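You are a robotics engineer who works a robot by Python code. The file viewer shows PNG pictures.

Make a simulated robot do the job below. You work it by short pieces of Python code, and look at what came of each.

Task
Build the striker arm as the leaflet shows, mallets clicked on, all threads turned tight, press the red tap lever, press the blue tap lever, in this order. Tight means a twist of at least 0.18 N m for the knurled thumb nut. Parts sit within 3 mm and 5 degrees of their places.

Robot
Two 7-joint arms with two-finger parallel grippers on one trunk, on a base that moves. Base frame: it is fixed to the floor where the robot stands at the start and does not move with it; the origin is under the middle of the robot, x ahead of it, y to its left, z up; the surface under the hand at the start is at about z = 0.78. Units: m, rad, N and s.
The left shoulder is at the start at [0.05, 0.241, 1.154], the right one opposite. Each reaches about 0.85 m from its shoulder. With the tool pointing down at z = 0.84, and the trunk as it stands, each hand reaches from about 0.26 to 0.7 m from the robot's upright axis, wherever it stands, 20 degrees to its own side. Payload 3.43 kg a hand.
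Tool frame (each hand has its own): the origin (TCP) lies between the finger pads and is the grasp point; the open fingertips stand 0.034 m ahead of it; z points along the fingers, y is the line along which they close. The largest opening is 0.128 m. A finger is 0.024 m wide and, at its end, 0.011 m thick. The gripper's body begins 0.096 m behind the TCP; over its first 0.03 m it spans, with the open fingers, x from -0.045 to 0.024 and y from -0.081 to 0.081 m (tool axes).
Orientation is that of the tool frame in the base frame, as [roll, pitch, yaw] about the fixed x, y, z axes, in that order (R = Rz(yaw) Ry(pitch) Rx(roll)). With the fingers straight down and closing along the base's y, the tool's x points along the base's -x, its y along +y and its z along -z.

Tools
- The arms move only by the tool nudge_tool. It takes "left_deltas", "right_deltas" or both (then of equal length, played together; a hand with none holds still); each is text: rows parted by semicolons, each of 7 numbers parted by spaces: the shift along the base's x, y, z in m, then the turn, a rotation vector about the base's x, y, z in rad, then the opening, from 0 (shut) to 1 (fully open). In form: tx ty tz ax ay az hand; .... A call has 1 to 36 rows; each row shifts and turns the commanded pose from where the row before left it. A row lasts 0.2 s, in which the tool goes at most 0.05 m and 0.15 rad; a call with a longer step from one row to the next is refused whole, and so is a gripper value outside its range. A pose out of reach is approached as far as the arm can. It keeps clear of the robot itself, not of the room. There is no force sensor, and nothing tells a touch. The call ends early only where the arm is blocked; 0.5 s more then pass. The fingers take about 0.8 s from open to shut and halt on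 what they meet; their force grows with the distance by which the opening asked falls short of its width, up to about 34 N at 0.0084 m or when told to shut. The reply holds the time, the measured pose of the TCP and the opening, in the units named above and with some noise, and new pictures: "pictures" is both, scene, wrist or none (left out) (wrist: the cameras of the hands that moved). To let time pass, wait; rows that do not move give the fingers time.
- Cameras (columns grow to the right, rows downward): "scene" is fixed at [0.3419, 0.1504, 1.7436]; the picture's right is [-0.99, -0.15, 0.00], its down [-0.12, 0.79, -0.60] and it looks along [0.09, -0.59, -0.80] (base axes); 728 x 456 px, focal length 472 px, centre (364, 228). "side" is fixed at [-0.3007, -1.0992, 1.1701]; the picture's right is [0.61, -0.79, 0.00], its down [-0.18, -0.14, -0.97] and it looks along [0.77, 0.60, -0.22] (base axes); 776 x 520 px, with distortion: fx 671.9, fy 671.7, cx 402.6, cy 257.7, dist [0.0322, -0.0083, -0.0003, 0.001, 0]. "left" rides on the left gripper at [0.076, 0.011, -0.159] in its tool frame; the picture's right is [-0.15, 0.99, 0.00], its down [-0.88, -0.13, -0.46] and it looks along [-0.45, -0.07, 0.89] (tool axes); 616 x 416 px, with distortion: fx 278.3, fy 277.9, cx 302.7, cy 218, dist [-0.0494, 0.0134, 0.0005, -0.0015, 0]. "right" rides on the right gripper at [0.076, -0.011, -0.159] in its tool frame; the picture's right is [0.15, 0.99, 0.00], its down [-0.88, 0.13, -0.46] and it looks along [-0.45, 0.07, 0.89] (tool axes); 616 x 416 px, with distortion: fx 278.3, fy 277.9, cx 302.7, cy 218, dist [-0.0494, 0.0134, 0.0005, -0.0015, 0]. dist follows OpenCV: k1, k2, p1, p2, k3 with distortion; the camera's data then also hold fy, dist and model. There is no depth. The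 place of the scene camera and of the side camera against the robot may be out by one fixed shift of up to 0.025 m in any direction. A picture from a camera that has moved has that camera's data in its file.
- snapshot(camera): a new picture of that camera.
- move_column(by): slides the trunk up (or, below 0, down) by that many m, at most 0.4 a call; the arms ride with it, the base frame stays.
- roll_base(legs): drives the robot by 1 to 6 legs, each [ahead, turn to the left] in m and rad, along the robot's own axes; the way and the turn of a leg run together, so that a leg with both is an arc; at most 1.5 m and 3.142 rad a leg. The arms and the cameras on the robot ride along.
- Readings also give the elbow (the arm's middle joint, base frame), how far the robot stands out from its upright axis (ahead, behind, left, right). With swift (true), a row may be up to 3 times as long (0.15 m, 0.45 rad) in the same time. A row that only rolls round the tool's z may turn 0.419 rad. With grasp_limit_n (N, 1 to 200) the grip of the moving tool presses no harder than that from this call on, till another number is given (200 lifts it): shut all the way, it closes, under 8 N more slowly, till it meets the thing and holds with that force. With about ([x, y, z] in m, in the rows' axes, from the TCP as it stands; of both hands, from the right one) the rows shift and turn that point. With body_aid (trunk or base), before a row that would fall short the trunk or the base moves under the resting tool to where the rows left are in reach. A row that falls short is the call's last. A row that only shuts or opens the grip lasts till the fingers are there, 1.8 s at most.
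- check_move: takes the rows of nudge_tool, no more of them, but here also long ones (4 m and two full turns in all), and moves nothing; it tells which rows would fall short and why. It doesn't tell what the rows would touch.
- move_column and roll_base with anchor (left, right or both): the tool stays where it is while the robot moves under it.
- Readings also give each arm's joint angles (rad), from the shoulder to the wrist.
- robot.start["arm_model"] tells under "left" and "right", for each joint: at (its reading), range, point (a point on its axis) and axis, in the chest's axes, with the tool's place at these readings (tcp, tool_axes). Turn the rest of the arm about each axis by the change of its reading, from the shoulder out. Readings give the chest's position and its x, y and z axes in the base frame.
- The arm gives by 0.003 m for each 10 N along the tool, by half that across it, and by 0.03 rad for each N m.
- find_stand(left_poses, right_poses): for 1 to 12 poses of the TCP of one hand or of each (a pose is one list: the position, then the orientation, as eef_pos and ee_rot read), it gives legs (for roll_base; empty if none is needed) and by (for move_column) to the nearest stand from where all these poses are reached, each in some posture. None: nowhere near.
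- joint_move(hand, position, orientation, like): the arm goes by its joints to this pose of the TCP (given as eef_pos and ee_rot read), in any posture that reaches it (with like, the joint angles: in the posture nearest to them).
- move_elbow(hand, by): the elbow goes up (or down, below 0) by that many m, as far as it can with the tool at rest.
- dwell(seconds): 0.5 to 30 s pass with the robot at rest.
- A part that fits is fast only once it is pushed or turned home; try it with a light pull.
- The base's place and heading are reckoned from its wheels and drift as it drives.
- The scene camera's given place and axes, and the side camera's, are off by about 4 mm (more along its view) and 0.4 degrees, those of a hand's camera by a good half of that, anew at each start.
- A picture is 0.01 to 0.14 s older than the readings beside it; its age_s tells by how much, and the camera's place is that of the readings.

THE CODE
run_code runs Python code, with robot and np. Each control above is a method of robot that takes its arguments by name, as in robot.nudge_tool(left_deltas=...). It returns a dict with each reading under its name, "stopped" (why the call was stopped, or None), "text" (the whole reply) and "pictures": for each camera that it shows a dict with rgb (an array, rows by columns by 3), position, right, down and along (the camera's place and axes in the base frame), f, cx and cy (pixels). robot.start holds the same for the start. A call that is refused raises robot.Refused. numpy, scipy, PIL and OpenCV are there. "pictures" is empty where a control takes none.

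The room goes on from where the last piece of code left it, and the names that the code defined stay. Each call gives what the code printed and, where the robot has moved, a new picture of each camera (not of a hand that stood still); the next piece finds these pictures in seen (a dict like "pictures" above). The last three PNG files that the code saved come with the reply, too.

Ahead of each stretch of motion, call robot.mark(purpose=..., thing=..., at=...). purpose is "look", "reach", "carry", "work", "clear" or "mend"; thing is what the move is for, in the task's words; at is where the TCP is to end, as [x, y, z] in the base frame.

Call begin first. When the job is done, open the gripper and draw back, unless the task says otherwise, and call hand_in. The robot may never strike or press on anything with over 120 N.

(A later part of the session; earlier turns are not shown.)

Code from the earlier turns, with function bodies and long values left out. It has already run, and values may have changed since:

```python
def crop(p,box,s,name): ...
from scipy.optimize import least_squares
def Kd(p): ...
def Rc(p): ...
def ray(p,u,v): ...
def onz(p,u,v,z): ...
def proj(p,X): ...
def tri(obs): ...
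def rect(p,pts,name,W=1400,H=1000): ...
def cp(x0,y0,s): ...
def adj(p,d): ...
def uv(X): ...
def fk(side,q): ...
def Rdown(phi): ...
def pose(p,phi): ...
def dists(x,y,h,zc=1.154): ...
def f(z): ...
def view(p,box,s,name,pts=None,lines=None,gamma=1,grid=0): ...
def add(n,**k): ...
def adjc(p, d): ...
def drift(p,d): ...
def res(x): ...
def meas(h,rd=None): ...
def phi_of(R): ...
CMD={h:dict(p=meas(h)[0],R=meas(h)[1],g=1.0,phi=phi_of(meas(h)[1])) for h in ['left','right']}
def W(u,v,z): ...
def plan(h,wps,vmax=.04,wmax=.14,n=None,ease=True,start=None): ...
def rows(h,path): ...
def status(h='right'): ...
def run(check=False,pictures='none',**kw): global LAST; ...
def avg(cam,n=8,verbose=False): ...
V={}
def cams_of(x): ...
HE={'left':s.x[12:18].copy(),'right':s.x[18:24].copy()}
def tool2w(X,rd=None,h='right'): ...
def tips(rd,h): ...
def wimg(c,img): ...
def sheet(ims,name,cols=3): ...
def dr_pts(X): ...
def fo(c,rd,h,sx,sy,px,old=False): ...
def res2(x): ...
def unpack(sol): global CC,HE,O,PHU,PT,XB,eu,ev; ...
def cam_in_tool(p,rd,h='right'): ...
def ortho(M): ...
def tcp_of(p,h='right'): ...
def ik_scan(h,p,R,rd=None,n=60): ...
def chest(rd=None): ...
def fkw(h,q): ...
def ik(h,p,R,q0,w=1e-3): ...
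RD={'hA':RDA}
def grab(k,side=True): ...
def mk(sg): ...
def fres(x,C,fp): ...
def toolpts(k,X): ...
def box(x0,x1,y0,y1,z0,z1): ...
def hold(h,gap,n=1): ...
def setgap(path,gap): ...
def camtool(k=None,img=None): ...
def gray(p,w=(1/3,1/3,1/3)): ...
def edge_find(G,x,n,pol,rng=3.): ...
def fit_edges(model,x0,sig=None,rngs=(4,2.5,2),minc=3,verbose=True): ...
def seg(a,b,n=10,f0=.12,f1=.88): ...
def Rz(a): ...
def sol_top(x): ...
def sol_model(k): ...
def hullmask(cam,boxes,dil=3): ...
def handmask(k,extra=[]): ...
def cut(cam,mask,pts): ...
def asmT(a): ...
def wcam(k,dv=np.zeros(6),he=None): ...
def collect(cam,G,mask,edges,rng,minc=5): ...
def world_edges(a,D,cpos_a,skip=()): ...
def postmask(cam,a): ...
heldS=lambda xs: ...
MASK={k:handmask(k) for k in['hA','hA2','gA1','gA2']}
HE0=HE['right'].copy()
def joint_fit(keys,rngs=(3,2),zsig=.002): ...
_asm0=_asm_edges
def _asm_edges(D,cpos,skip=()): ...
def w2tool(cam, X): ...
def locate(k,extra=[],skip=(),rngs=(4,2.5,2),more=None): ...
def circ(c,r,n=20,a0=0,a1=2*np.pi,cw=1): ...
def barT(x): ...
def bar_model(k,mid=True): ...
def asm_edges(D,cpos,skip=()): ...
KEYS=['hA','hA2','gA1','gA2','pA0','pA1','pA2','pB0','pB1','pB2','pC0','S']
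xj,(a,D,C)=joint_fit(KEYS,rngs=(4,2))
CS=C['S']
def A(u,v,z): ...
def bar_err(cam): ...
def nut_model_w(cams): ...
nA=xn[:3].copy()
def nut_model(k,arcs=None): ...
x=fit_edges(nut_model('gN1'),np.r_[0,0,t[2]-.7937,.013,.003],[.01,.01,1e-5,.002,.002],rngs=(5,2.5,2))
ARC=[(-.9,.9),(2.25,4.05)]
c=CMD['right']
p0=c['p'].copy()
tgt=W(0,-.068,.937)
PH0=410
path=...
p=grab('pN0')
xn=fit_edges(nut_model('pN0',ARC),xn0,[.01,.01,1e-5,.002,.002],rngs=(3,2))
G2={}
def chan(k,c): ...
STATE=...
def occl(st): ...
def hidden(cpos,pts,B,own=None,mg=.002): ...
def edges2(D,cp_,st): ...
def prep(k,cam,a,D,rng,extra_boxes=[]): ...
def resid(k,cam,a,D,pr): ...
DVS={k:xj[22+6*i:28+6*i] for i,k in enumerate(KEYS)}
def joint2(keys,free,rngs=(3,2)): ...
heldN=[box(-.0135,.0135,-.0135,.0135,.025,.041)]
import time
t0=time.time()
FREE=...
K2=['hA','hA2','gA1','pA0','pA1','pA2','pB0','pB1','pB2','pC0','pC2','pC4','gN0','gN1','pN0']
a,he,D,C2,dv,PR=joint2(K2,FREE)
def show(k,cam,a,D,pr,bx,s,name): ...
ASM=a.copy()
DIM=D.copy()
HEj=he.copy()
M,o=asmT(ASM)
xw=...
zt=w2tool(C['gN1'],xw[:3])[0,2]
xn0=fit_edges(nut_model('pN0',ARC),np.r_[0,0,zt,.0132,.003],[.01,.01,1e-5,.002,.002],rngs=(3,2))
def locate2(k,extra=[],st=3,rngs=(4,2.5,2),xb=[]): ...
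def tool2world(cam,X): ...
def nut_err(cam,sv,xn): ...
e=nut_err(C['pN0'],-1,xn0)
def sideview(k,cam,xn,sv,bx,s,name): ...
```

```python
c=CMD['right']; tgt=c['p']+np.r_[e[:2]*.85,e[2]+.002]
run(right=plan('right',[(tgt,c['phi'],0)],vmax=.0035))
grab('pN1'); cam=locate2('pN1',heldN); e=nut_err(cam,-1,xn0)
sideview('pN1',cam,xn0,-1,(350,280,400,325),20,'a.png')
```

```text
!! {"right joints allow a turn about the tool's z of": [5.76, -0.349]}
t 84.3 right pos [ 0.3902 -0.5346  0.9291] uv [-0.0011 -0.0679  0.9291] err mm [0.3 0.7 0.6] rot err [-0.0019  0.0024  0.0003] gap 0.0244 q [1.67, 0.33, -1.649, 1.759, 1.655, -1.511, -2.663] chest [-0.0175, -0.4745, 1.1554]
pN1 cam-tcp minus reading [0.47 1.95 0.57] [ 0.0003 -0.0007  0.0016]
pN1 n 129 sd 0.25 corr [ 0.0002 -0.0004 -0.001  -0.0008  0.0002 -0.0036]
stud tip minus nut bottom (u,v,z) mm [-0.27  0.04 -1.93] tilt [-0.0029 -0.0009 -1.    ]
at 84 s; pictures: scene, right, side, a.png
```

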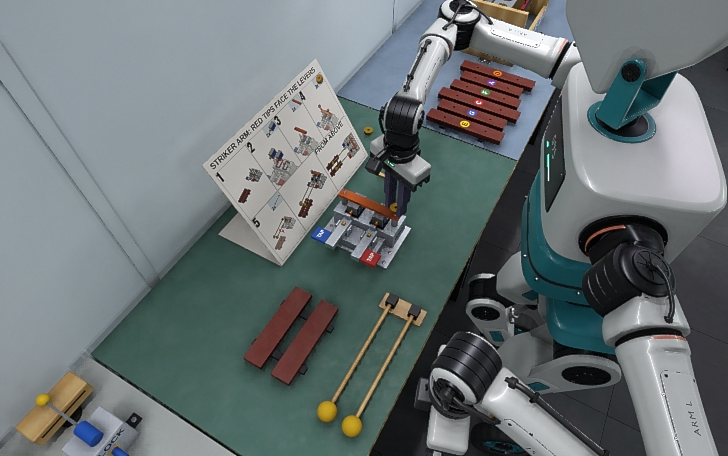

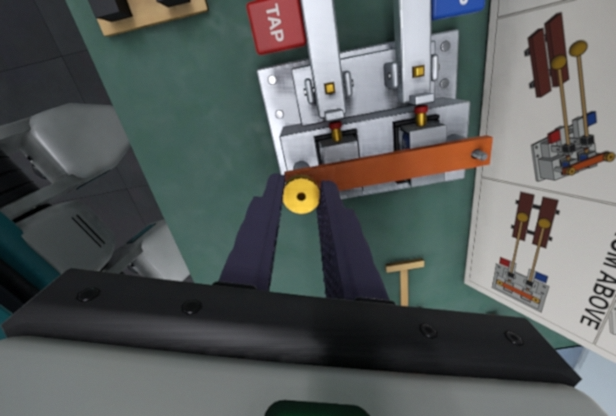

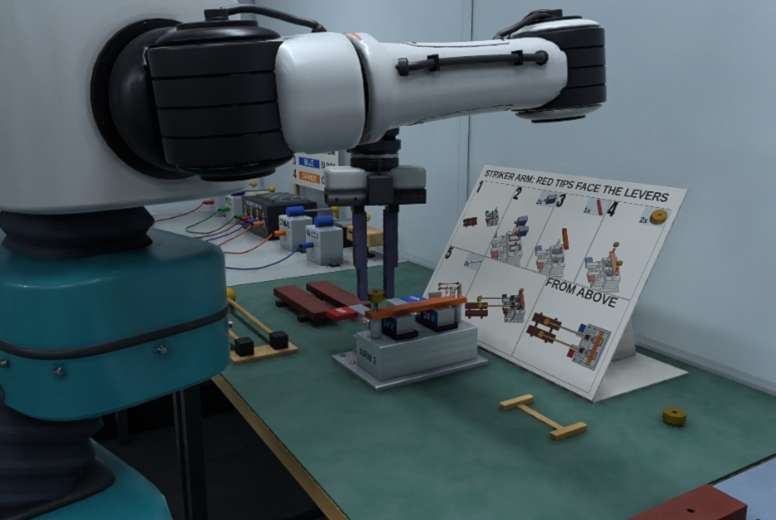

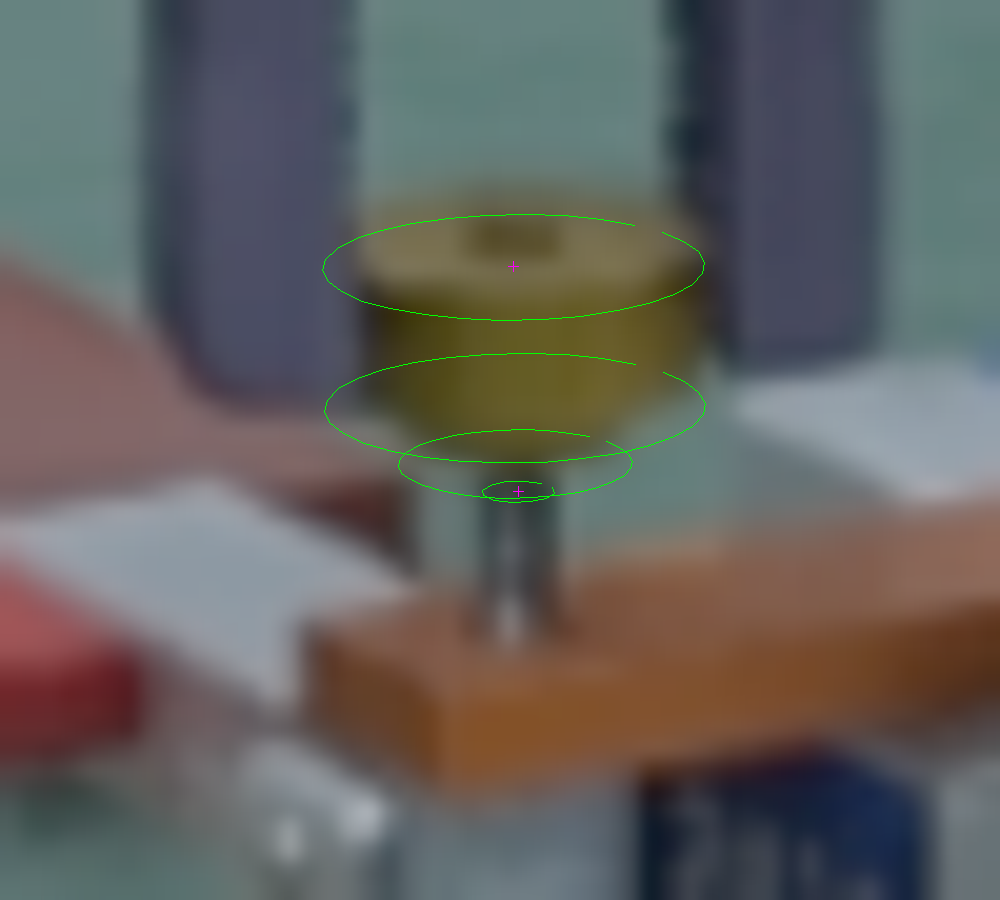

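```python
c=CMD['right']; p0=c['p']+np.r_[e[:2]*.7,0]
run(right=[(p0-[0,0,dz],c['phi'],0) for dz in(.001,.0025,.004,.0055,.0065)])
def nutcheck(k,sv,bx=None,fit=True):
    global xn
    grab(k); cam=locate2(k,heldN)
    xn=fit_edges(nut_model(k,ARC),xn0,[.01,.01,1e-5,.002,.002],rngs=(3,2)); print('nut in hand',xn)
    e=nut_err(cam,sv,xn0); px=proj(CS,A(0,sv*.068,.052))[0]
    sideview(k,cam,xn0,sv,np.r_[px-[25,22],px+[25,22]],20,'a.png'); return e
e=nutcheck('pN2',-1)
```

```text
!! {"right joints allow a turn about the tool's z of": [6.109, -0.349]}
t 85.6 right pos [ 0.3914 -0.5344  0.9227] uv [-0.0004 -0.0668  0.9227] err mm [1.6 1.1 0.7] rot err [-0.0019  0.0024  0.0003] gap 0.0244 q [1.658, 0.33, -1.656, 1.759, 1.642, -1.501, -2.663] chest [-0.0175, -0.4745, 1.1554]
pN2 cam-tcp minus reading [-0.63  1.23 -0.4 ] [-0.0006 -0.0016  0.001 ]
pN2 n 128 sd 0.26 corr [ 0.0003 -0.      0.     -0.0003  0.0012 -0.003 ]
  edges (n,mean,sd): [(12, -0.01, 0.12), (12, 0.01, 0.06), (14, -0.0, 0.05)]
nut in hand [-0.0001  0.0001  0.0263  0.0133  0.0029]
stud tip minus nut bottom (u,v,z) mm [-0.19 -0.    4.4 ] tilt [-0.0033 -0.0009 -1.    ]
at 86 s; pictures: scene, right, side, a.png
```

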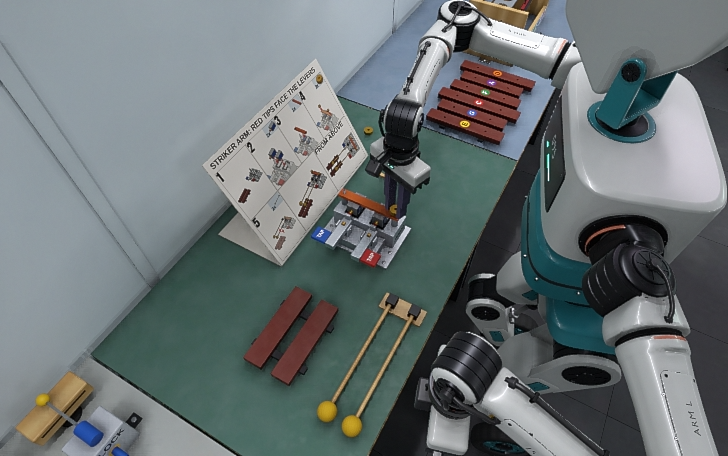

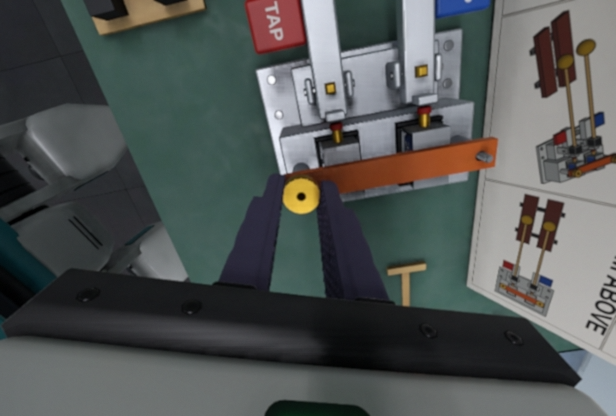

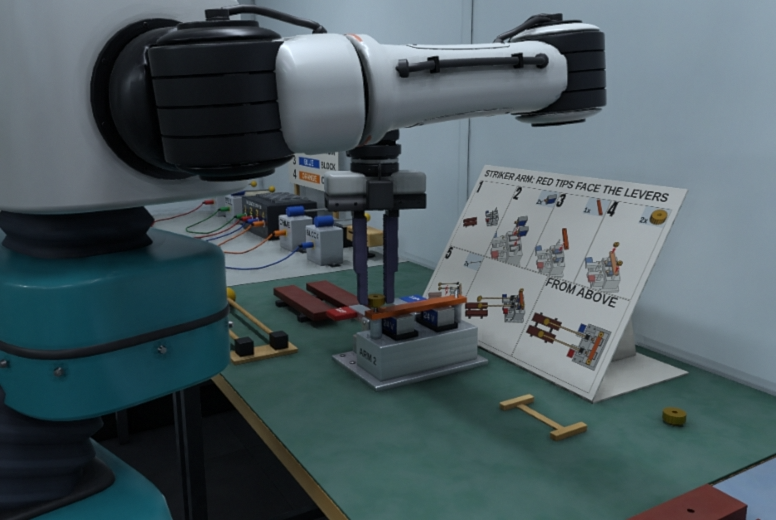

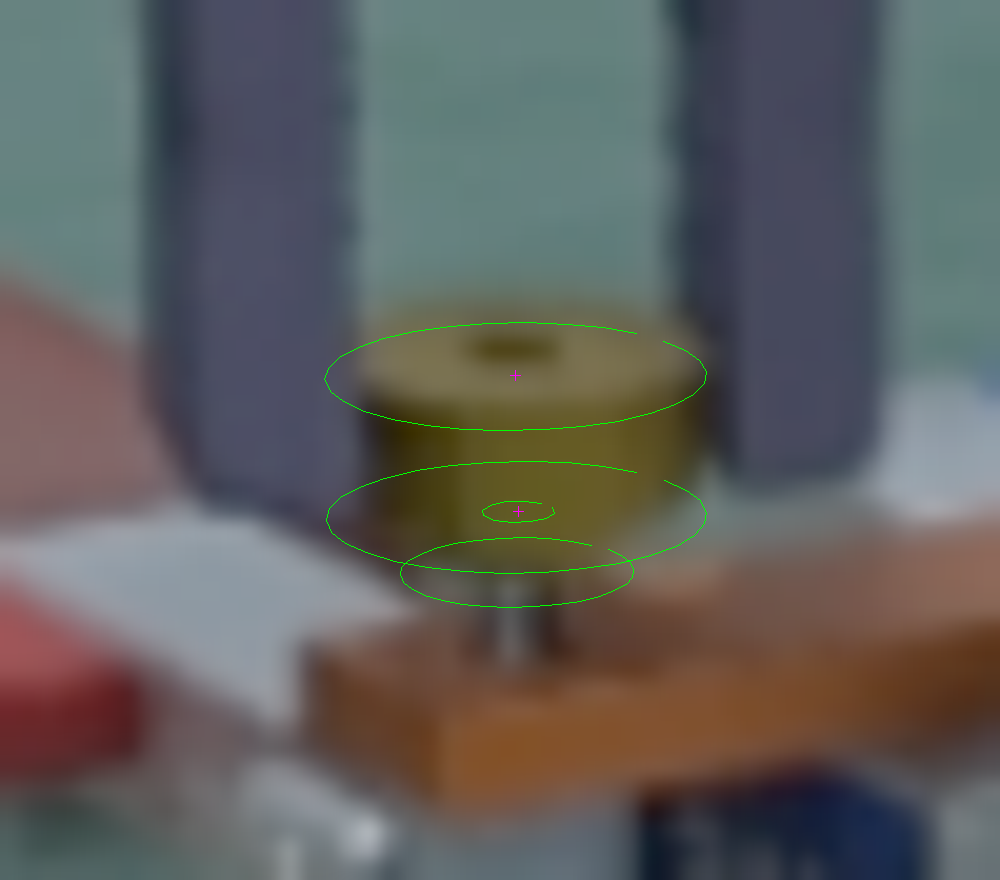

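```python
c=CMD['right']; p0=c['p'].copy()
run(right=[(p0-[0,0,dz],c['phi'],0) for dz in(.0012,.0027,.0042,.0055)])
e=nutcheck('pN3',-1)
```

```text
!! {"right joints allow a turn about the tool's z of": [6.109, -0.349]}
t 86.6 right pos [ 0.3923 -0.5353  0.92  ] uv [-0.0009 -0.0656  0.92  ] err mm [2.5 0.2 3.5] rot err [-0.0004  0.0011  0.0003] gap 0.0244 q [1.653, 0.332, -1.66, 1.761, 1.635, -1.497, -2.663] chest [-0.018, -0.4744, 1.1556]
pN3 cam-tcp minus reading [-2.4   1.89  0.8 ] [-0.0009  0.0018  0.0018]
pN3 n 128 sd 0.26 corr [ 0.0009  0.0001 -0.001  -0.0008 -0.0008 -0.0038]
  edges (n,mean,sd): [(12, -0.03, 0.1), (12, 0.03, 0.06), (10, -0.01, 0.14)]
nut in hand [-0.0001  0.0001  0.0263  0.0132  0.003 ]
stud tip minus nut bottom (u,v,z) mm [-0.   -0.05  6.97] tilt [-0.0027 -0.0012 -1.    ]
at 87 s; pictures: scene, side, a.png
```

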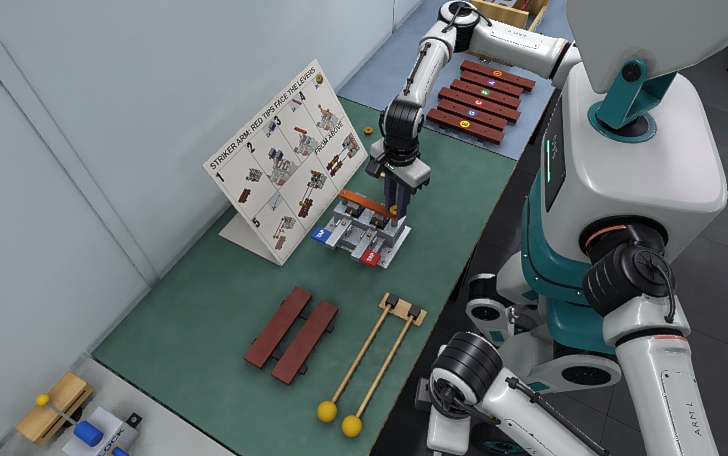

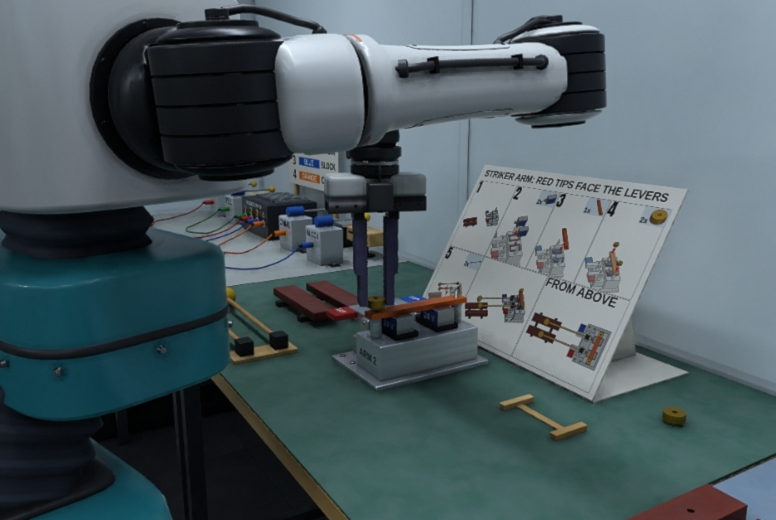

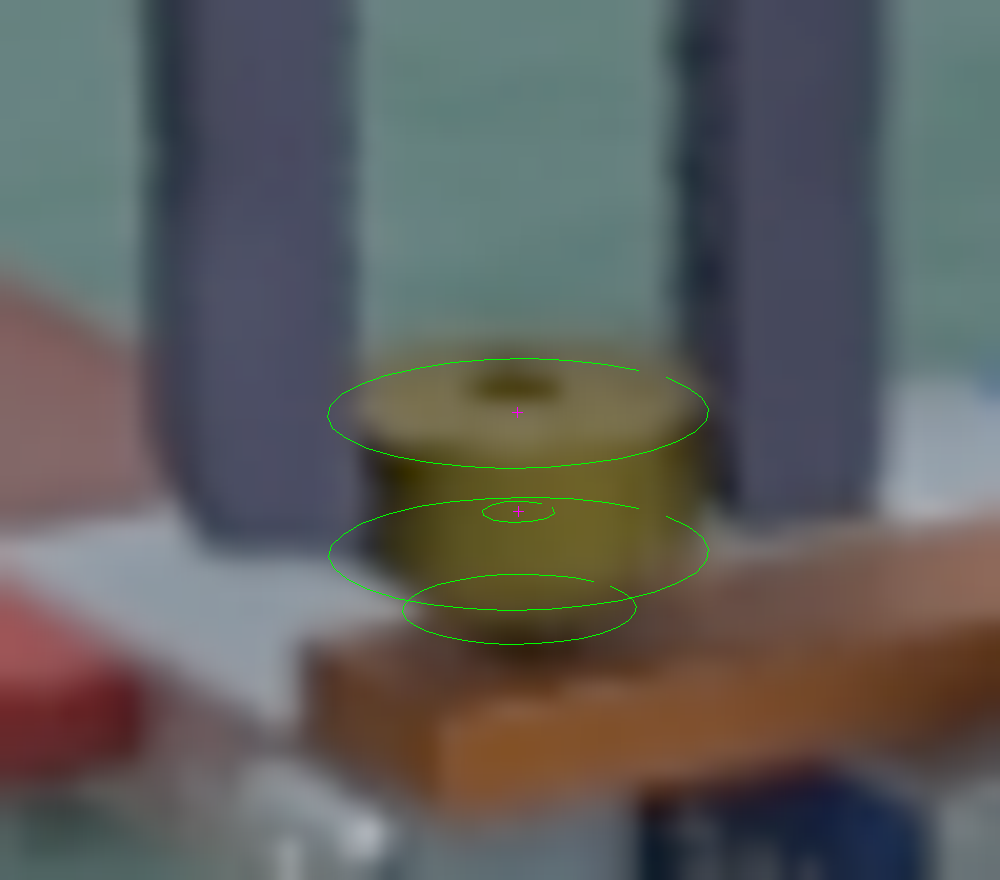

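```python
def rollpath(dphi,gap=None,step=.40):
    c=CMD['right']; n=int(np.ceil(abs(np.radians(dphi))/step))+1; w=np.ones(n); w[0]=w[-1]=.5; f=np.cumsum(w)/w.sum()
    return [(c['p'].copy(),c['phi']+dphi*s_,c['g'] if gap is None else gap/.128) for s_ in f]
robot.mark(purpose='work',thing='knurled thumb nut',at=list(map(float,W(0,-.068,.917))))
path=rollpath(-315); run(check=True,right=path)
run(right=path,grasp_limit_n=24)
e=nutcheck('pN4',-1)
```

```text
15 rows: every row is in reach
!! {"right joints allow a turn about the tool's z of": [0.175, -5.76]}
t 90.2 right pos [ 0.3913 -0.5351  0.9185] uv [-0.0011 -0.0667  0.9185] err mm [1.5 0.4 2. ] rot err [ 0.0041 -0.0013 -0.0071] gap 0.0244 q [1.834, 0.302, -1.868, 1.765, 1.784, -1.311, 2.815] chest [-0.0175, -0.4743, 1.1531]
pN4 cam-tcp minus reading [-0.23  2.79  0.6 ] [-0.0013  0.0006 -0.0001]
pN4 n 105 sd 0.29 corr [-0.0003 -0.001  -0.0006 -0.0012  0.0003 -0.0008]
  edges (n,mean,sd): [(12, -0.06, 0.18), (9, 0.35, 0.69), (12, -0.02, 0.18)]
nut in hand [-0.0002  0.      0.0263  0.0133  0.003 ]
stud tip minus nut bottom (u,v,z) mm [-0.03 -0.3   8.24] tilt [ 0.0016 -0.0003 -1.    ]
at 90 s; pictures: scene, right, side, a.png
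```

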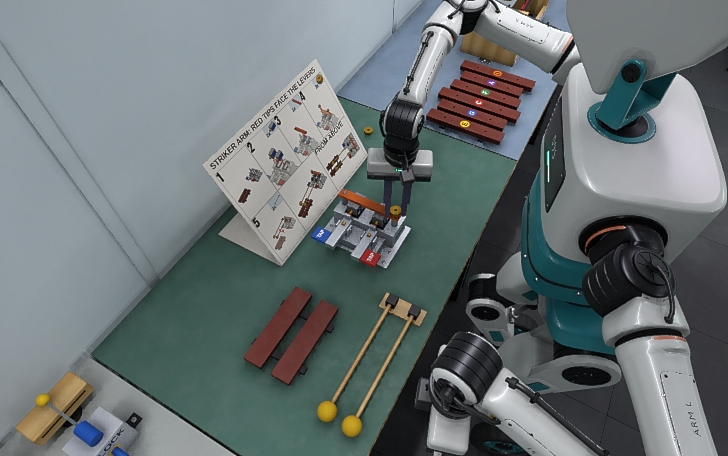

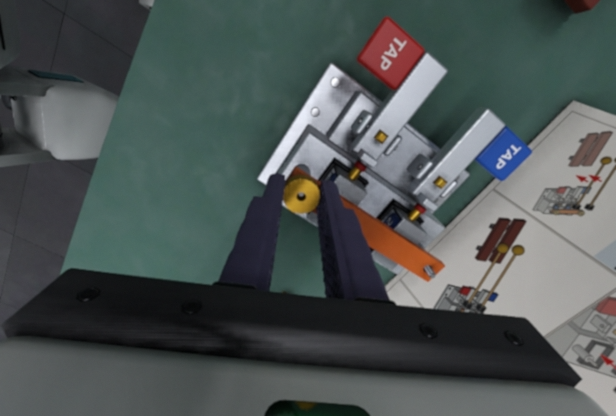

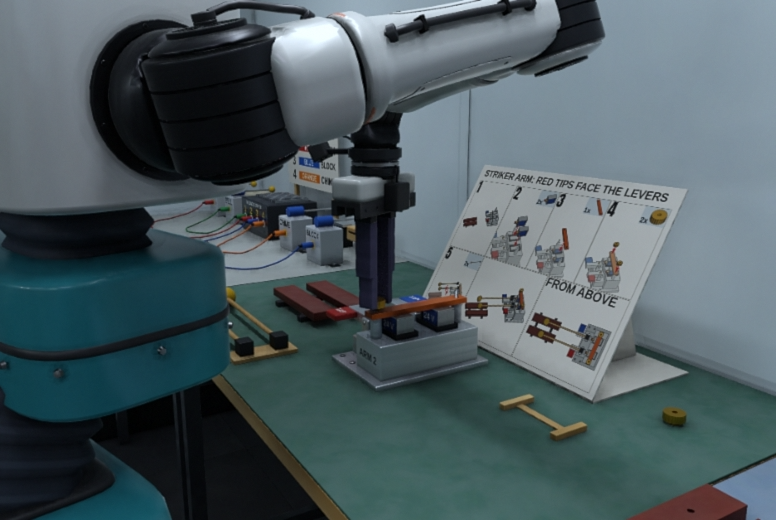

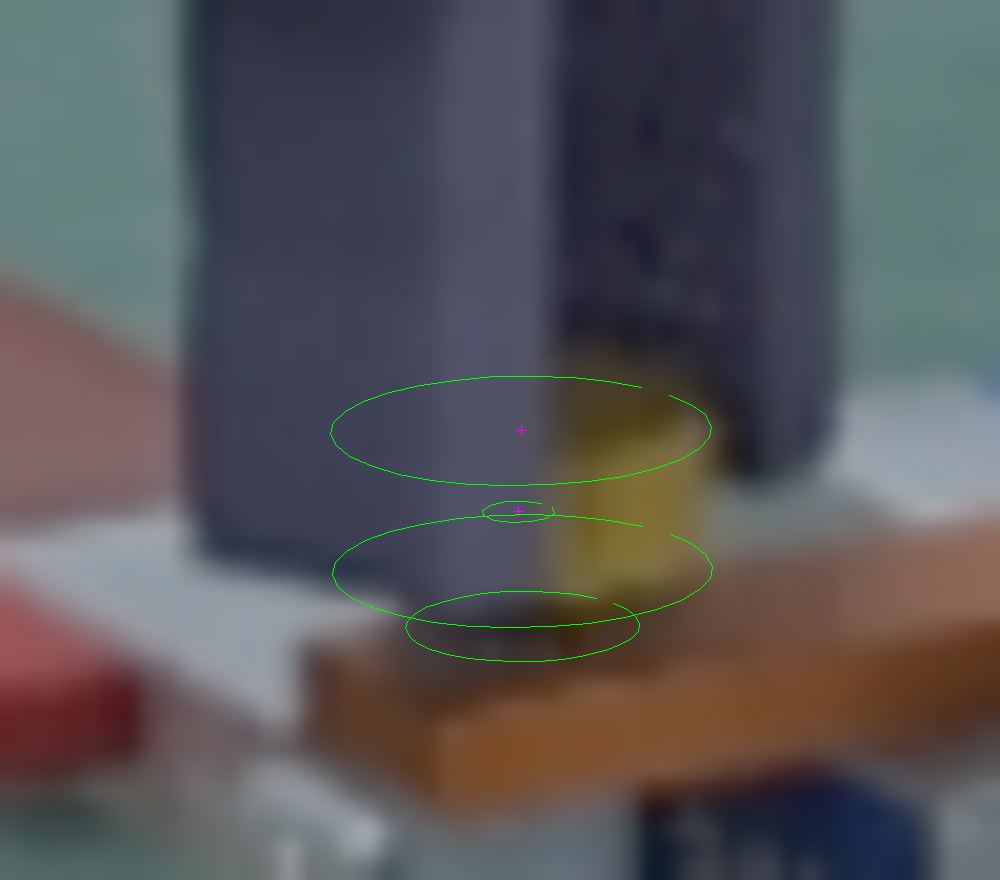

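```python
def nut_free(k,sv,z0):
    """nut on the stud, fingers open: its top height from the hand camera"""
    grab(k); cam=locate2(k,[box(-.0135,.0135,-.0135,.0135,.022,.044)]); G=chan(k,'g')*0+gray(cam,(.5,.5,0))
    def m(x):
        c_=A(x[0],sv*.068+x[1],x[2]); return [(cam,G,circ(c_,x[3],26,cw=-1),1),(cam,G,circ(c_,x[4],12),1)]
    x=fit_edges(m,[0,0,z0,.0132,.003],[1e-4,1e-4,.005,.001,.001],rngs=(4,2)); print('nut top above block mm',round(x[2]*1e3,2),x, 'in tool',w2tool(cam,A(0,sv*.068,x[2])))
    return x
def windback(dphi=315,dz=0):
    c=CMD['right']; path=[(c['p'].copy(),c['phi'],.040/.128)]+rollpath(dphi,.040)
    if dz: path.append((c['p']-[0,0,dz],path[-1][1],.040/.128))
    run(right=path)
def stroke(dphi=-315,step=.4,**kw):
    c=CMD['right']; run(right=[(c['p'].copy(),c['phi'],0)]+rollpath(dphi,0,step),**kw)
windback(); x=nut_free('tN1',-1,.0538)
sideview('tN1',C['tN1'],np.r_[w2tool(C['tN1'],A(0,-.068,x[2]))[0]],-1,(350,280,400,325),20,'b.png')
stroke(); e=nutcheck('tN2',-1)
```

```text
!! {"right joints allow a turn about the tool's z of": [6.109, -0.349]}
t 94.1 right pos [ 0.391  -0.534   0.9176] uv [-0.0002 -0.0673  0.9176] err mm [1.2 1.5 1.1] rot err [-0.0017 -0.002   0.0013] gap 0.0395 q [1.655, 0.332, -1.663, 1.766, 1.632, -1.494, -2.66] chest [-0.0171, -0.4746, 1.1537]
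tN1 cam-tcp minus reading [-0.96 -0.34  0.21] [-0.0011 -0.0022  0.001 ]
tN1 n 124 sd 0.27 corr [ 0.0006  0.0007 -0.001  -0.0002  0.0018 -0.0024]
  edges (n,mean,sd): [(25, -0.01, 0.19), (9, -0.03, 0.23)]
nut top above block mm 53.89 [ 0.     -0.      0.0539  0.0133  0.003 ] in tool [[0.0002 0.     0.0246]]
!! {"right joints allow a turn about the tool's z of": [0.175, -5.76]}
t 98.7 right pos [ 0.3908 -0.5352  0.9161] uv [-0.0014 -0.0671  0.9161] err mm [ 1.   0.3 -0.4] rot err [ 0.0013 -0.0035 -0.0031] gap 0.024 q [1.831, 0.304, -1.868, 1.77, 1.775, -1.311, 2.815] chest [-0.0169, -0.4747, 1.1538]
tN2 cam-tcp minus reading [0.21 1.42 0.04] [ 0.0004 -0.0005  0.0012]
tN2 n 104 sd 0.32 corr [-0.0002 -0.0002 -0.0004 -0.0008  0.0008 -0.002 ]
  edges (n,mean,sd): [(12, -0.03, 0.21), (9, 0.3, 0.72), (11, -0.03, 0.26)]
nut in hand [-0.0003  0.0002  0.0263  0.0134  0.0031]
stud tip minus nut bottom (u,v,z) mm [ 0.52 -0.53 10.96] tilt [ 0.002   0.0026 -1.    ]
at 99 s; pictures: scene, side, b.png, a.png
```

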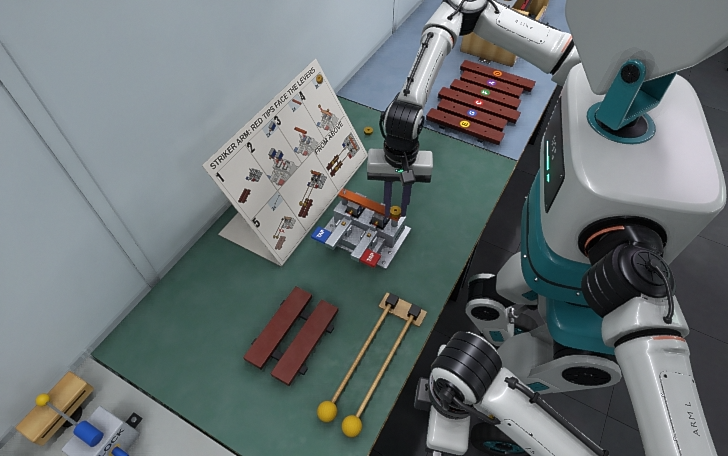

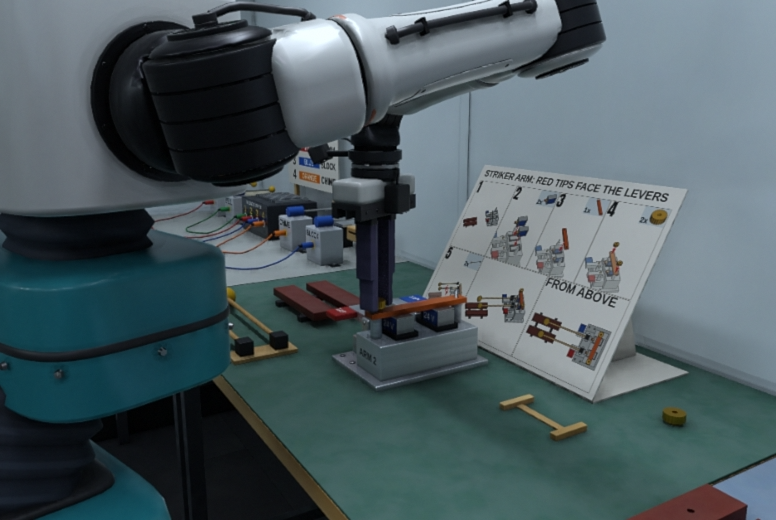

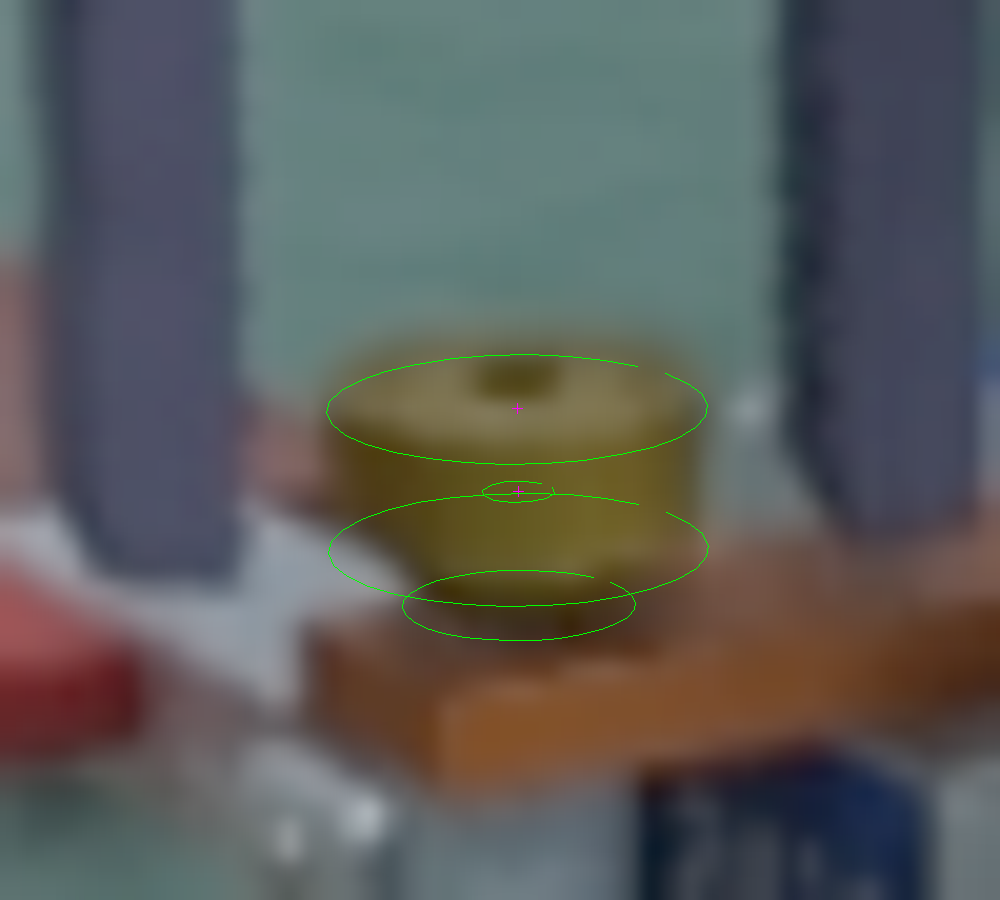

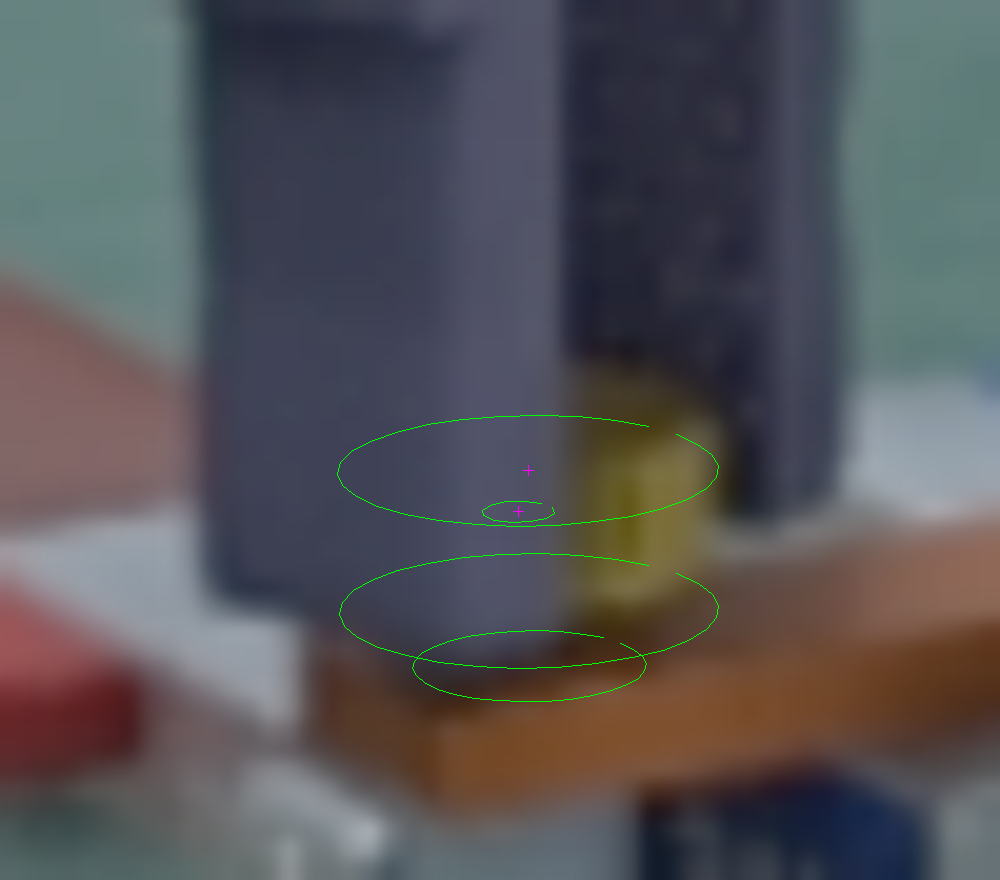

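```python
windback(dz=.0012); x=nut_free('tN3',-1,.0527)
stroke(); grab('tN4'); cam=locate2('tN4',heldN); print('tcp height above block',(tool2world(cam,[0,0,0])[0]-o)[2], 'before',(tool2world(C['tN3'],[0,0,0])[0]-o)[2])
```

```text
!! {"right joints allow a turn about the tool's z of": [6.109, -0.349]}
t 103.4 right pos [ 0.3909 -0.5345  0.9154] uv [-0.0007 -0.0672  0.9154] err mm [1.1 1.  0.1] rot err [ 0.0046  0.0008 -0.0007] gap 0.0403 q [1.641, 0.333, -1.656, 1.761, 1.627, -1.494, -2.665] chest [-0.018, -0.4739, 1.1531]
tN3 cam-tcp minus reading [-0.61  1.05  0.22] [-0.0019  0.0015 -0.0001]
tN3 n 126 sd 0.24 corr [ 0.0008  0.0001 -0.0003  0.0005  0.0005 -0.0015]
  edges (n,mean,sd): [(25, -0.01, 0.2), (9, -0.04, 0.26)]
nut top above block mm 52.98 [ 0.     -0.      0.053   0.0133  0.003 ] in tool [[-0.0006 -0.0001  0.0239]]
!! {"right joints allow a turn about the tool's z of": [0.175, -5.76]}
t 108.2 right pos [ 0.3905 -0.5339  0.9151] uv [-0.0003 -0.0678  0.9151] err mm [ 0.7  1.6 -0.2] rot err [ 0.0019  0.0008 -0.0011] gap 0.0248 q [1.815, 0.304, -1.85, 1.763, 1.768, -1.328, 2.813] chest [-0.0171, -0.4734, 1.1519]
tN4 cam-tcp minus reading [ 0.35  0.71 -0.62] [-0.001   0.0024  0.0004]
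tN4 n 103 sd 0.31 corr [ 0.      0.0003 -0.0002 -0.0002  0.     -0.0023]
tcp height above block 0.07586794930333451 before 0.07689457174842307
at 108 s; pictures: scene, side
```

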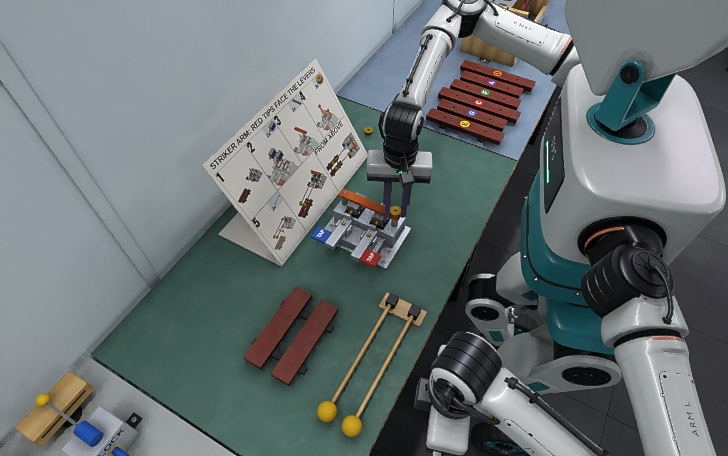

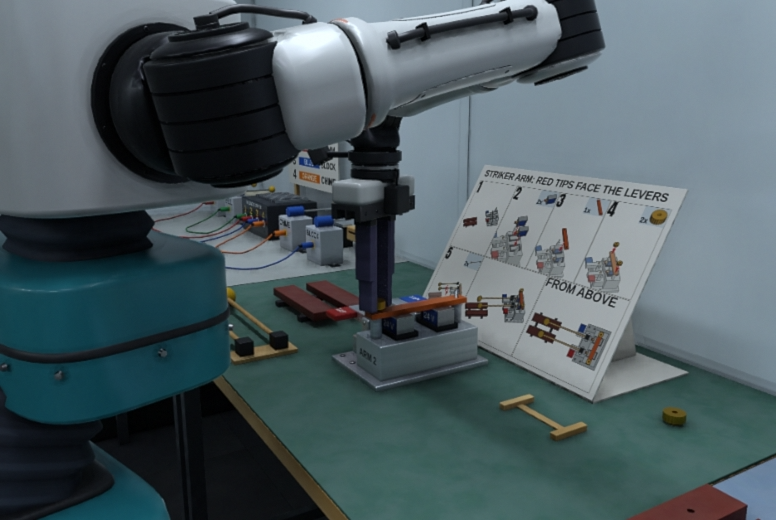

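```python
windback(dz=.0005); x=nut_free('tN5',-1,.052)
view(V['tN5_side'],(350,280,400,325),20,'b.png',gamma=.6)
stroke(); grab('tN6'); cam=locate2('tN6',heldN); print('tcp height above block',(tool2world(cam,[0,0,0])[0]-o)[2], 'before',(tool2world(C['tN5'],[0,0,0])[0]-o)[2])
def yaw_of(cam): d=(tool2world(cam,[1,0,0])-tool2world(cam,[0,0,0]))[0]; return np.arctan2(d[1],d[0])
for k in['pN4','tN2','tN4','tN6']: print(k,round(yaw_of(C[k])-np.radians(95),4),RD[k]['right_joint angles'],RD[k]['right_finger_gap'])
```

```text
!! {"right joints allow a turn about the tool's z of": [6.109, -0.349]}
t 112.6 right pos [ 0.3903 -0.5352  0.9161] uv [-0.0016 -0.0675  0.9161] err mm [0.5 0.3 1.3] rot err [-0.0051 -0.003   0.0033] gap 0.0399 q [1.637, 0.332, -1.656, 1.765, 1.618, -1.499, -2.66] chest [-0.0183, -0.4752, 1.1558]
tN5 cam-tcp minus reading [-0.36  2.26 -0.92] [ 0.0016  0.0017 -0.0016]
tN5 n 124 sd 0.24 corr [ 0.0005 -0.0006  0.0005 -0.      0.001  -0.0018]
  edges (n,mean,sd): [(25, 0.02, 0.31), (9, -0.05, 0.37)]
nut top above block mm 51.98 [ 0.     -0.      0.052   0.0133  0.0032] in tool [[0.0002 0.0003 0.0253]]
!! {"right joints allow a turn about the tool's z of": [0.175, -5.76]}
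t 116.8 right pos [ 0.3904 -0.5354  0.914 ] uv [-0.0017 -0.0674  0.914 ] err mm [ 0.6  0.1 -0.8] rot err [-0.002   0.0004 -0.0021] gap 0.025 q [1.799, 0.305, -1.836, 1.765, 1.751, -1.344, 2.82] chest [-0.0178, -0.4742, 1.1525]
tN6 cam-tcp minus reading [-0.05  0.91  0.19] [-0.0007  0.0007  0.0009]
tN6 n 104 sd 0.29 corr [ 0.0004  0.0008 -0.0002 -0.0004 -0.0002 -0.0015]
tcp height above block 0.07561222387271282 before 0.0772430939659714
pN4 -0.008 [1.834, 0.302, -1.868, 1.765, 1.784, -1.311, 2.815] 0.0244
tN2 -0.0038 [1.831, 0.304, -1.868, 1.77, 1.775, -1.311, 2.815] 0.024
tN4 -0.0031 [1.815, 0.304, -1.85, 1.763, 1.768, -1.328, 2.813] 0.0248
tN6 -0.0027 [1.799, 0.305, -1.836, 1.765, 1.751, -1.344, 2.82] 0.025
at 117 s; pictures: scene, side, b.png
```

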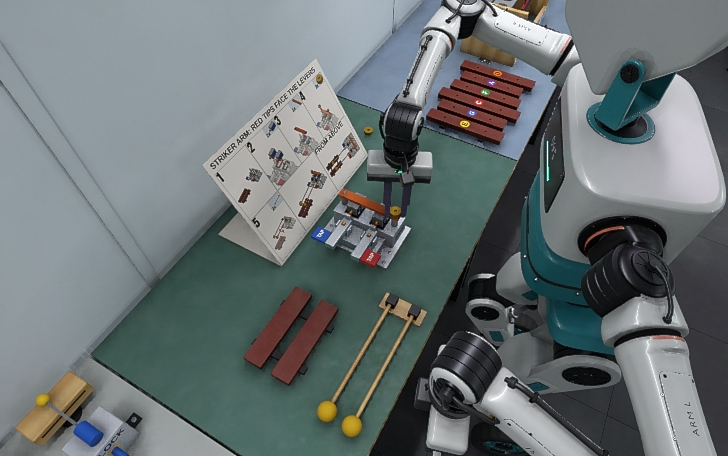

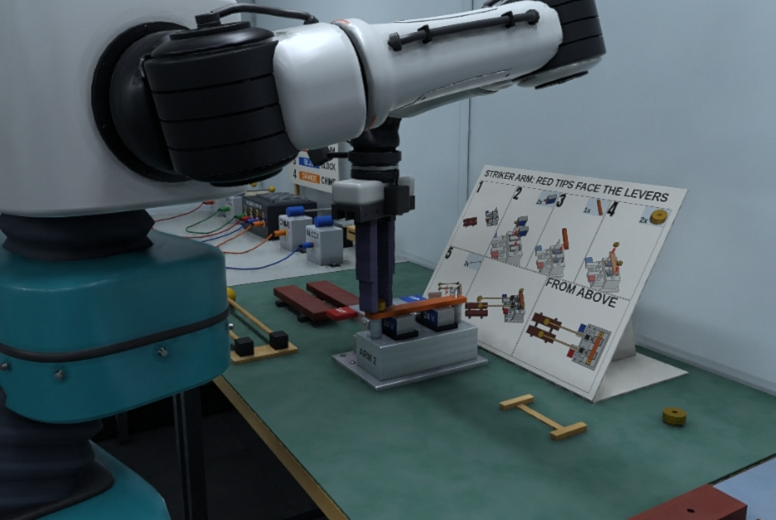

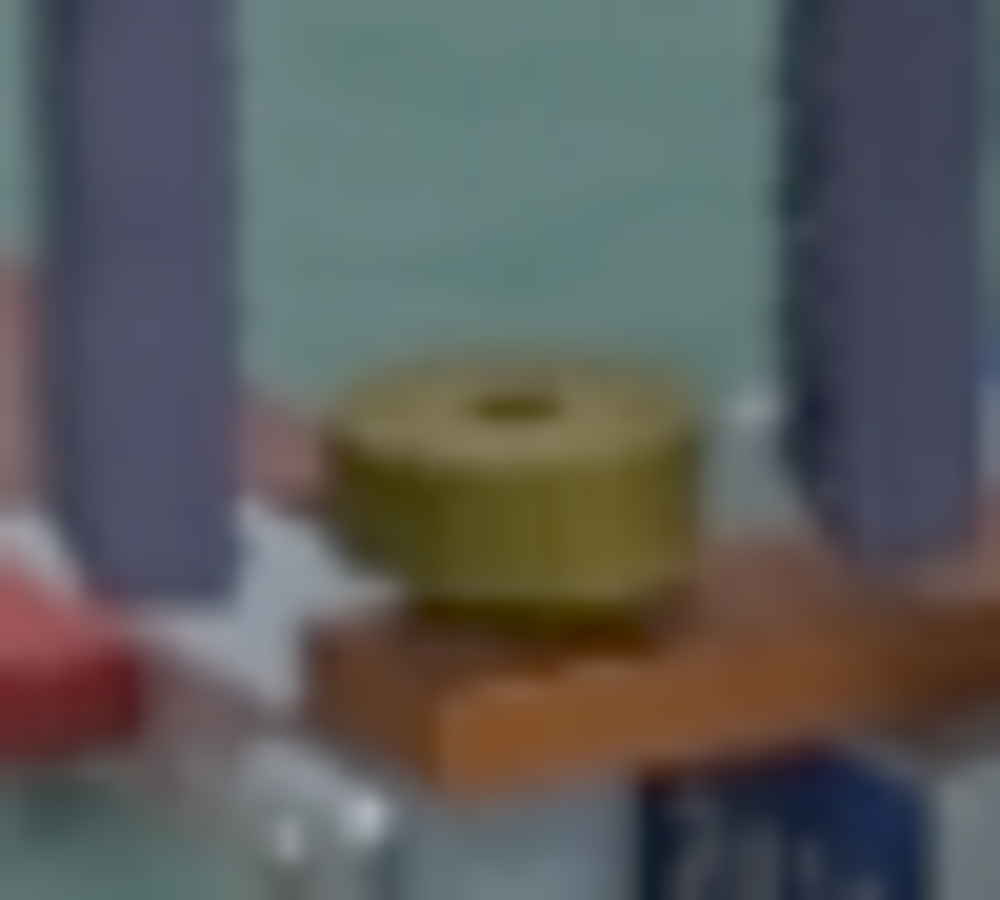

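```python
def cycle(k1,k2,sv,z0,dz=0,dphi=315,**kw):
    windback(dphi,dz); x=nut_free(k1,sv,z0)
    px=proj(CS,A(0,sv*.068,.048))[0]; view(V[k1+'_side'],np.r_[px-[25,22],px+[25,22]],20,'b.png',gamma=.6)
    stroke(-dphi,**kw); grab(k2); cam=locate2(k2,heldN)
    print('tcp height above block',(tool2world(cam,[0,0,0])[0]-o)[2], 'before',(tool2world(C[k1],[0,0,0])[0]-o)[2],'yaw lag',round((yaw_of(cam)-np.radians(CMD['right']['phi'])+np.pi)%(2*np.pi)-np.pi,4))
    return x
x=cycle('tN7','tN8',-1,.051,.0008)
```

```text
!! {"right joints allow a turn about the tool's z of": [6.109, -0.349]}
t 120.9 right pos [ 0.3907 -0.5335  0.9138] uv [ 0.0002 -0.0678  0.9138] err mm [ 0.9  2.  -0.2] rot err [-0.0046 -0.0008  0.0033] gap 0.0399 q [1.642, 0.33, -1.663, 1.763, 1.623, -1.492, -2.662] chest [-0.0175, -0.4744, 1.1545]
tN7 cam-tcp minus reading [-0.71 -0.56  1.04] [ 0.0006  0.0001 -0.0007]
tN7 n 128 sd 0.27 corr [ 0.0008  0.0009 -0.0008  0.0003  0.0008 -0.0013]
  edges (n,mean,sd): [(26, 0.02, 0.3), (9, -0.04, 0.33)]
nut top above block mm 51.17 [-0.      0.      0.0512  0.0133  0.0033] in tool [[-0.0004  0.0002  0.0244]]
!! {"right joints allow a turn about the tool's z of": [0.175, -5.76]}
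t 125.9 right pos [ 0.3907 -0.5333  0.9139] uv [ 0.0003 -0.0679  0.9139] err mm [ 0.9  2.2 -0.1] rot err [-0.001   0.0005  0.0019] gap 0.0245 q [1.792, 0.305, -1.826, 1.761, 1.747, -1.351, 2.819] chest [-0.0175, -0.4741, 1.1523]
tN8 cam-tcp minus reading [-0.91  1.05  0.95] [-0.0011  0.     -0.001 ]
tN8 n 104 sd 0.31 corr [ 0.001  -0.0006 -0.0008 -0.0005  0.0002 -0.0022]
tcp height above block 0.0756604904643493 before 0.07560012593093757 yaw lag -0.0013
at 126 s; pictures: scene, side, b.png
```

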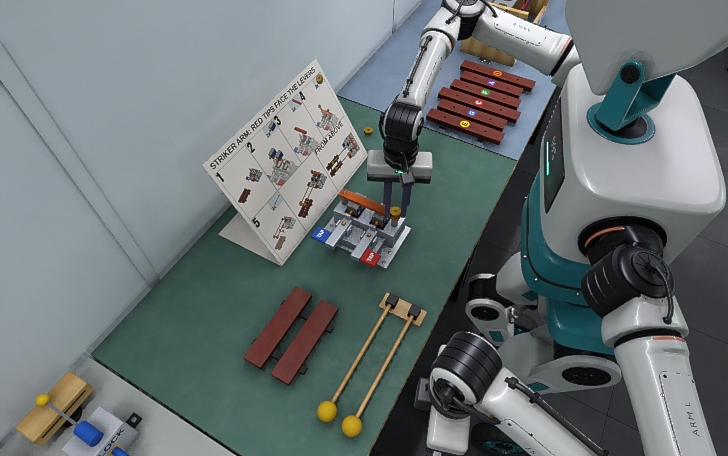

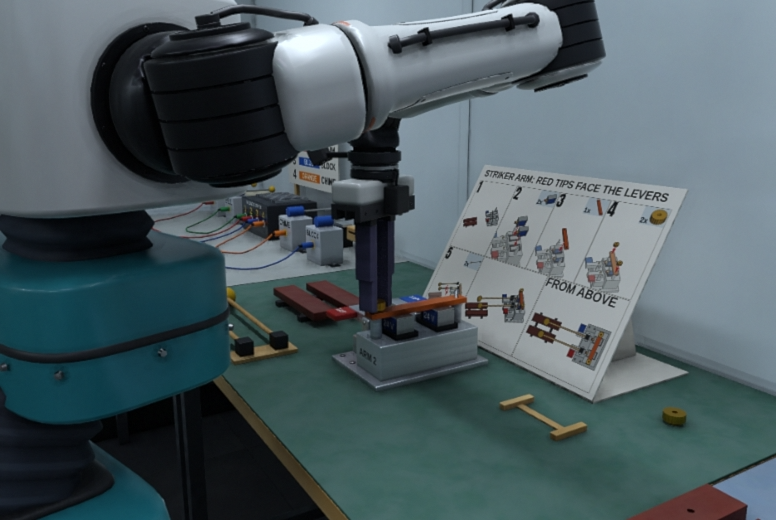

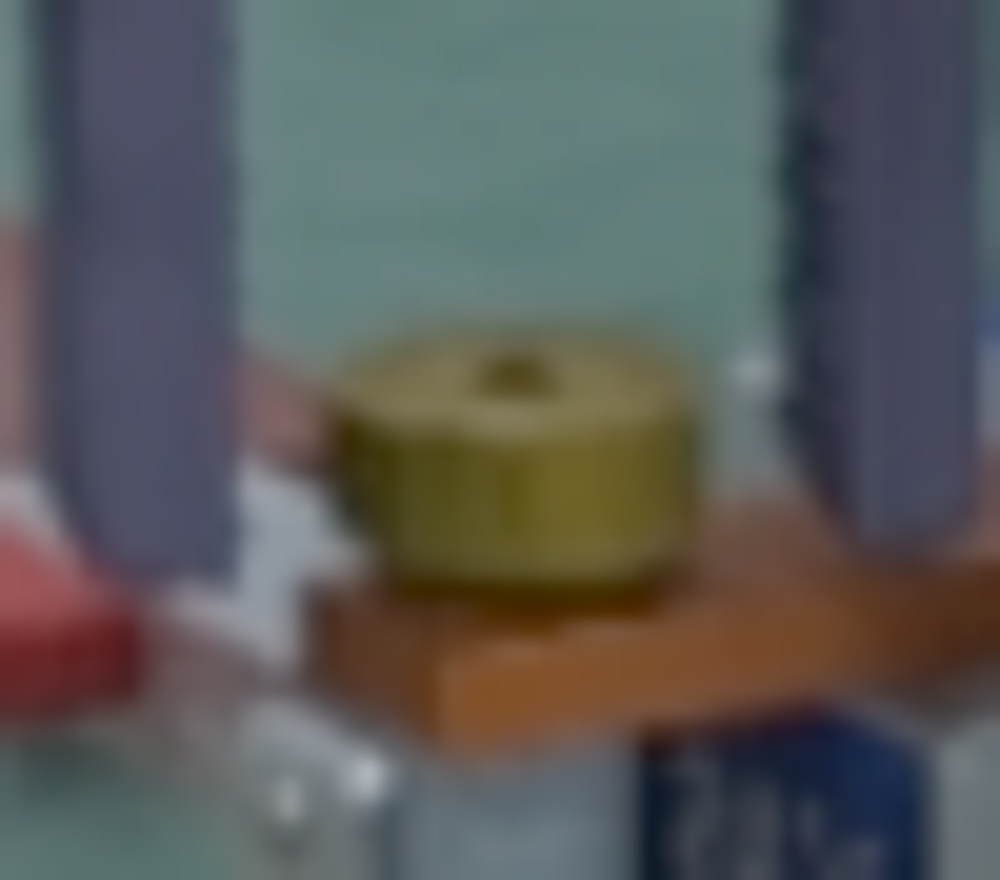

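```python
def nut_h(k,sv,z0):
    cam=C[k]; G=gray(cam,(.5,.5,0)); ph=yaw_of(cam)
    def m(x):
        c_=A(0,sv*.068,x[0]); 
        return [(cam,G,circ(c_,x[1],12,-ph-.8,-ph+.8,cw=-1),1),(cam,G,circ(c_,x[1],12,-ph+np.pi-.8,-ph+np.pi+.8,cw=-1),1),(cam,G,circ(c_,x[2],12),1)]
    x=fit_edges(m,[z0,.0132,.003],[.005,.001,.001],rngs=(3,2),verbose=False); return x
for k,z in[('pN3',.055),('pN4',.054),('tN1',.054),('tN2',.053),('tN3',.053),('tN4',.052),('tN5',.052),('tN6',.051),('tN7',.051),('tN8',.0505)]: print(k,np.round(nut_h(k,-1,z)*1e3,2))
ims=[]
for k in['pN4','tN2','tN4','tN6','tN8','tN7']: ims.append(view(V[k],(276,170,326,220),9,None))
sheet(ims,'a.png')
sheet([view(V[k+'_side'],(355,285,395,325),11,None,gamma=.6) for k in['pN4','tN2','tN4','tN6','tN8','tN7']],'b.png')
```

```text
pN3 [54.78 13.27  2.93]
pN4 [54.26 13.25  2.98]
tN1 [53.9  13.28  2.97]
tN2 [53.28 13.29  3.11]
tN3 [52.94 13.28  3.05]
tN4 [52.45 13.24  3.11]
tN5 [51.98 13.28  3.2 ]
tN6 [51.82 13.3   3.21]
tN7 [51.18 13.28  3.28]
tN8 [51.07 13.29  3.34]
at 126 s; pictures: a.png, b.png
```

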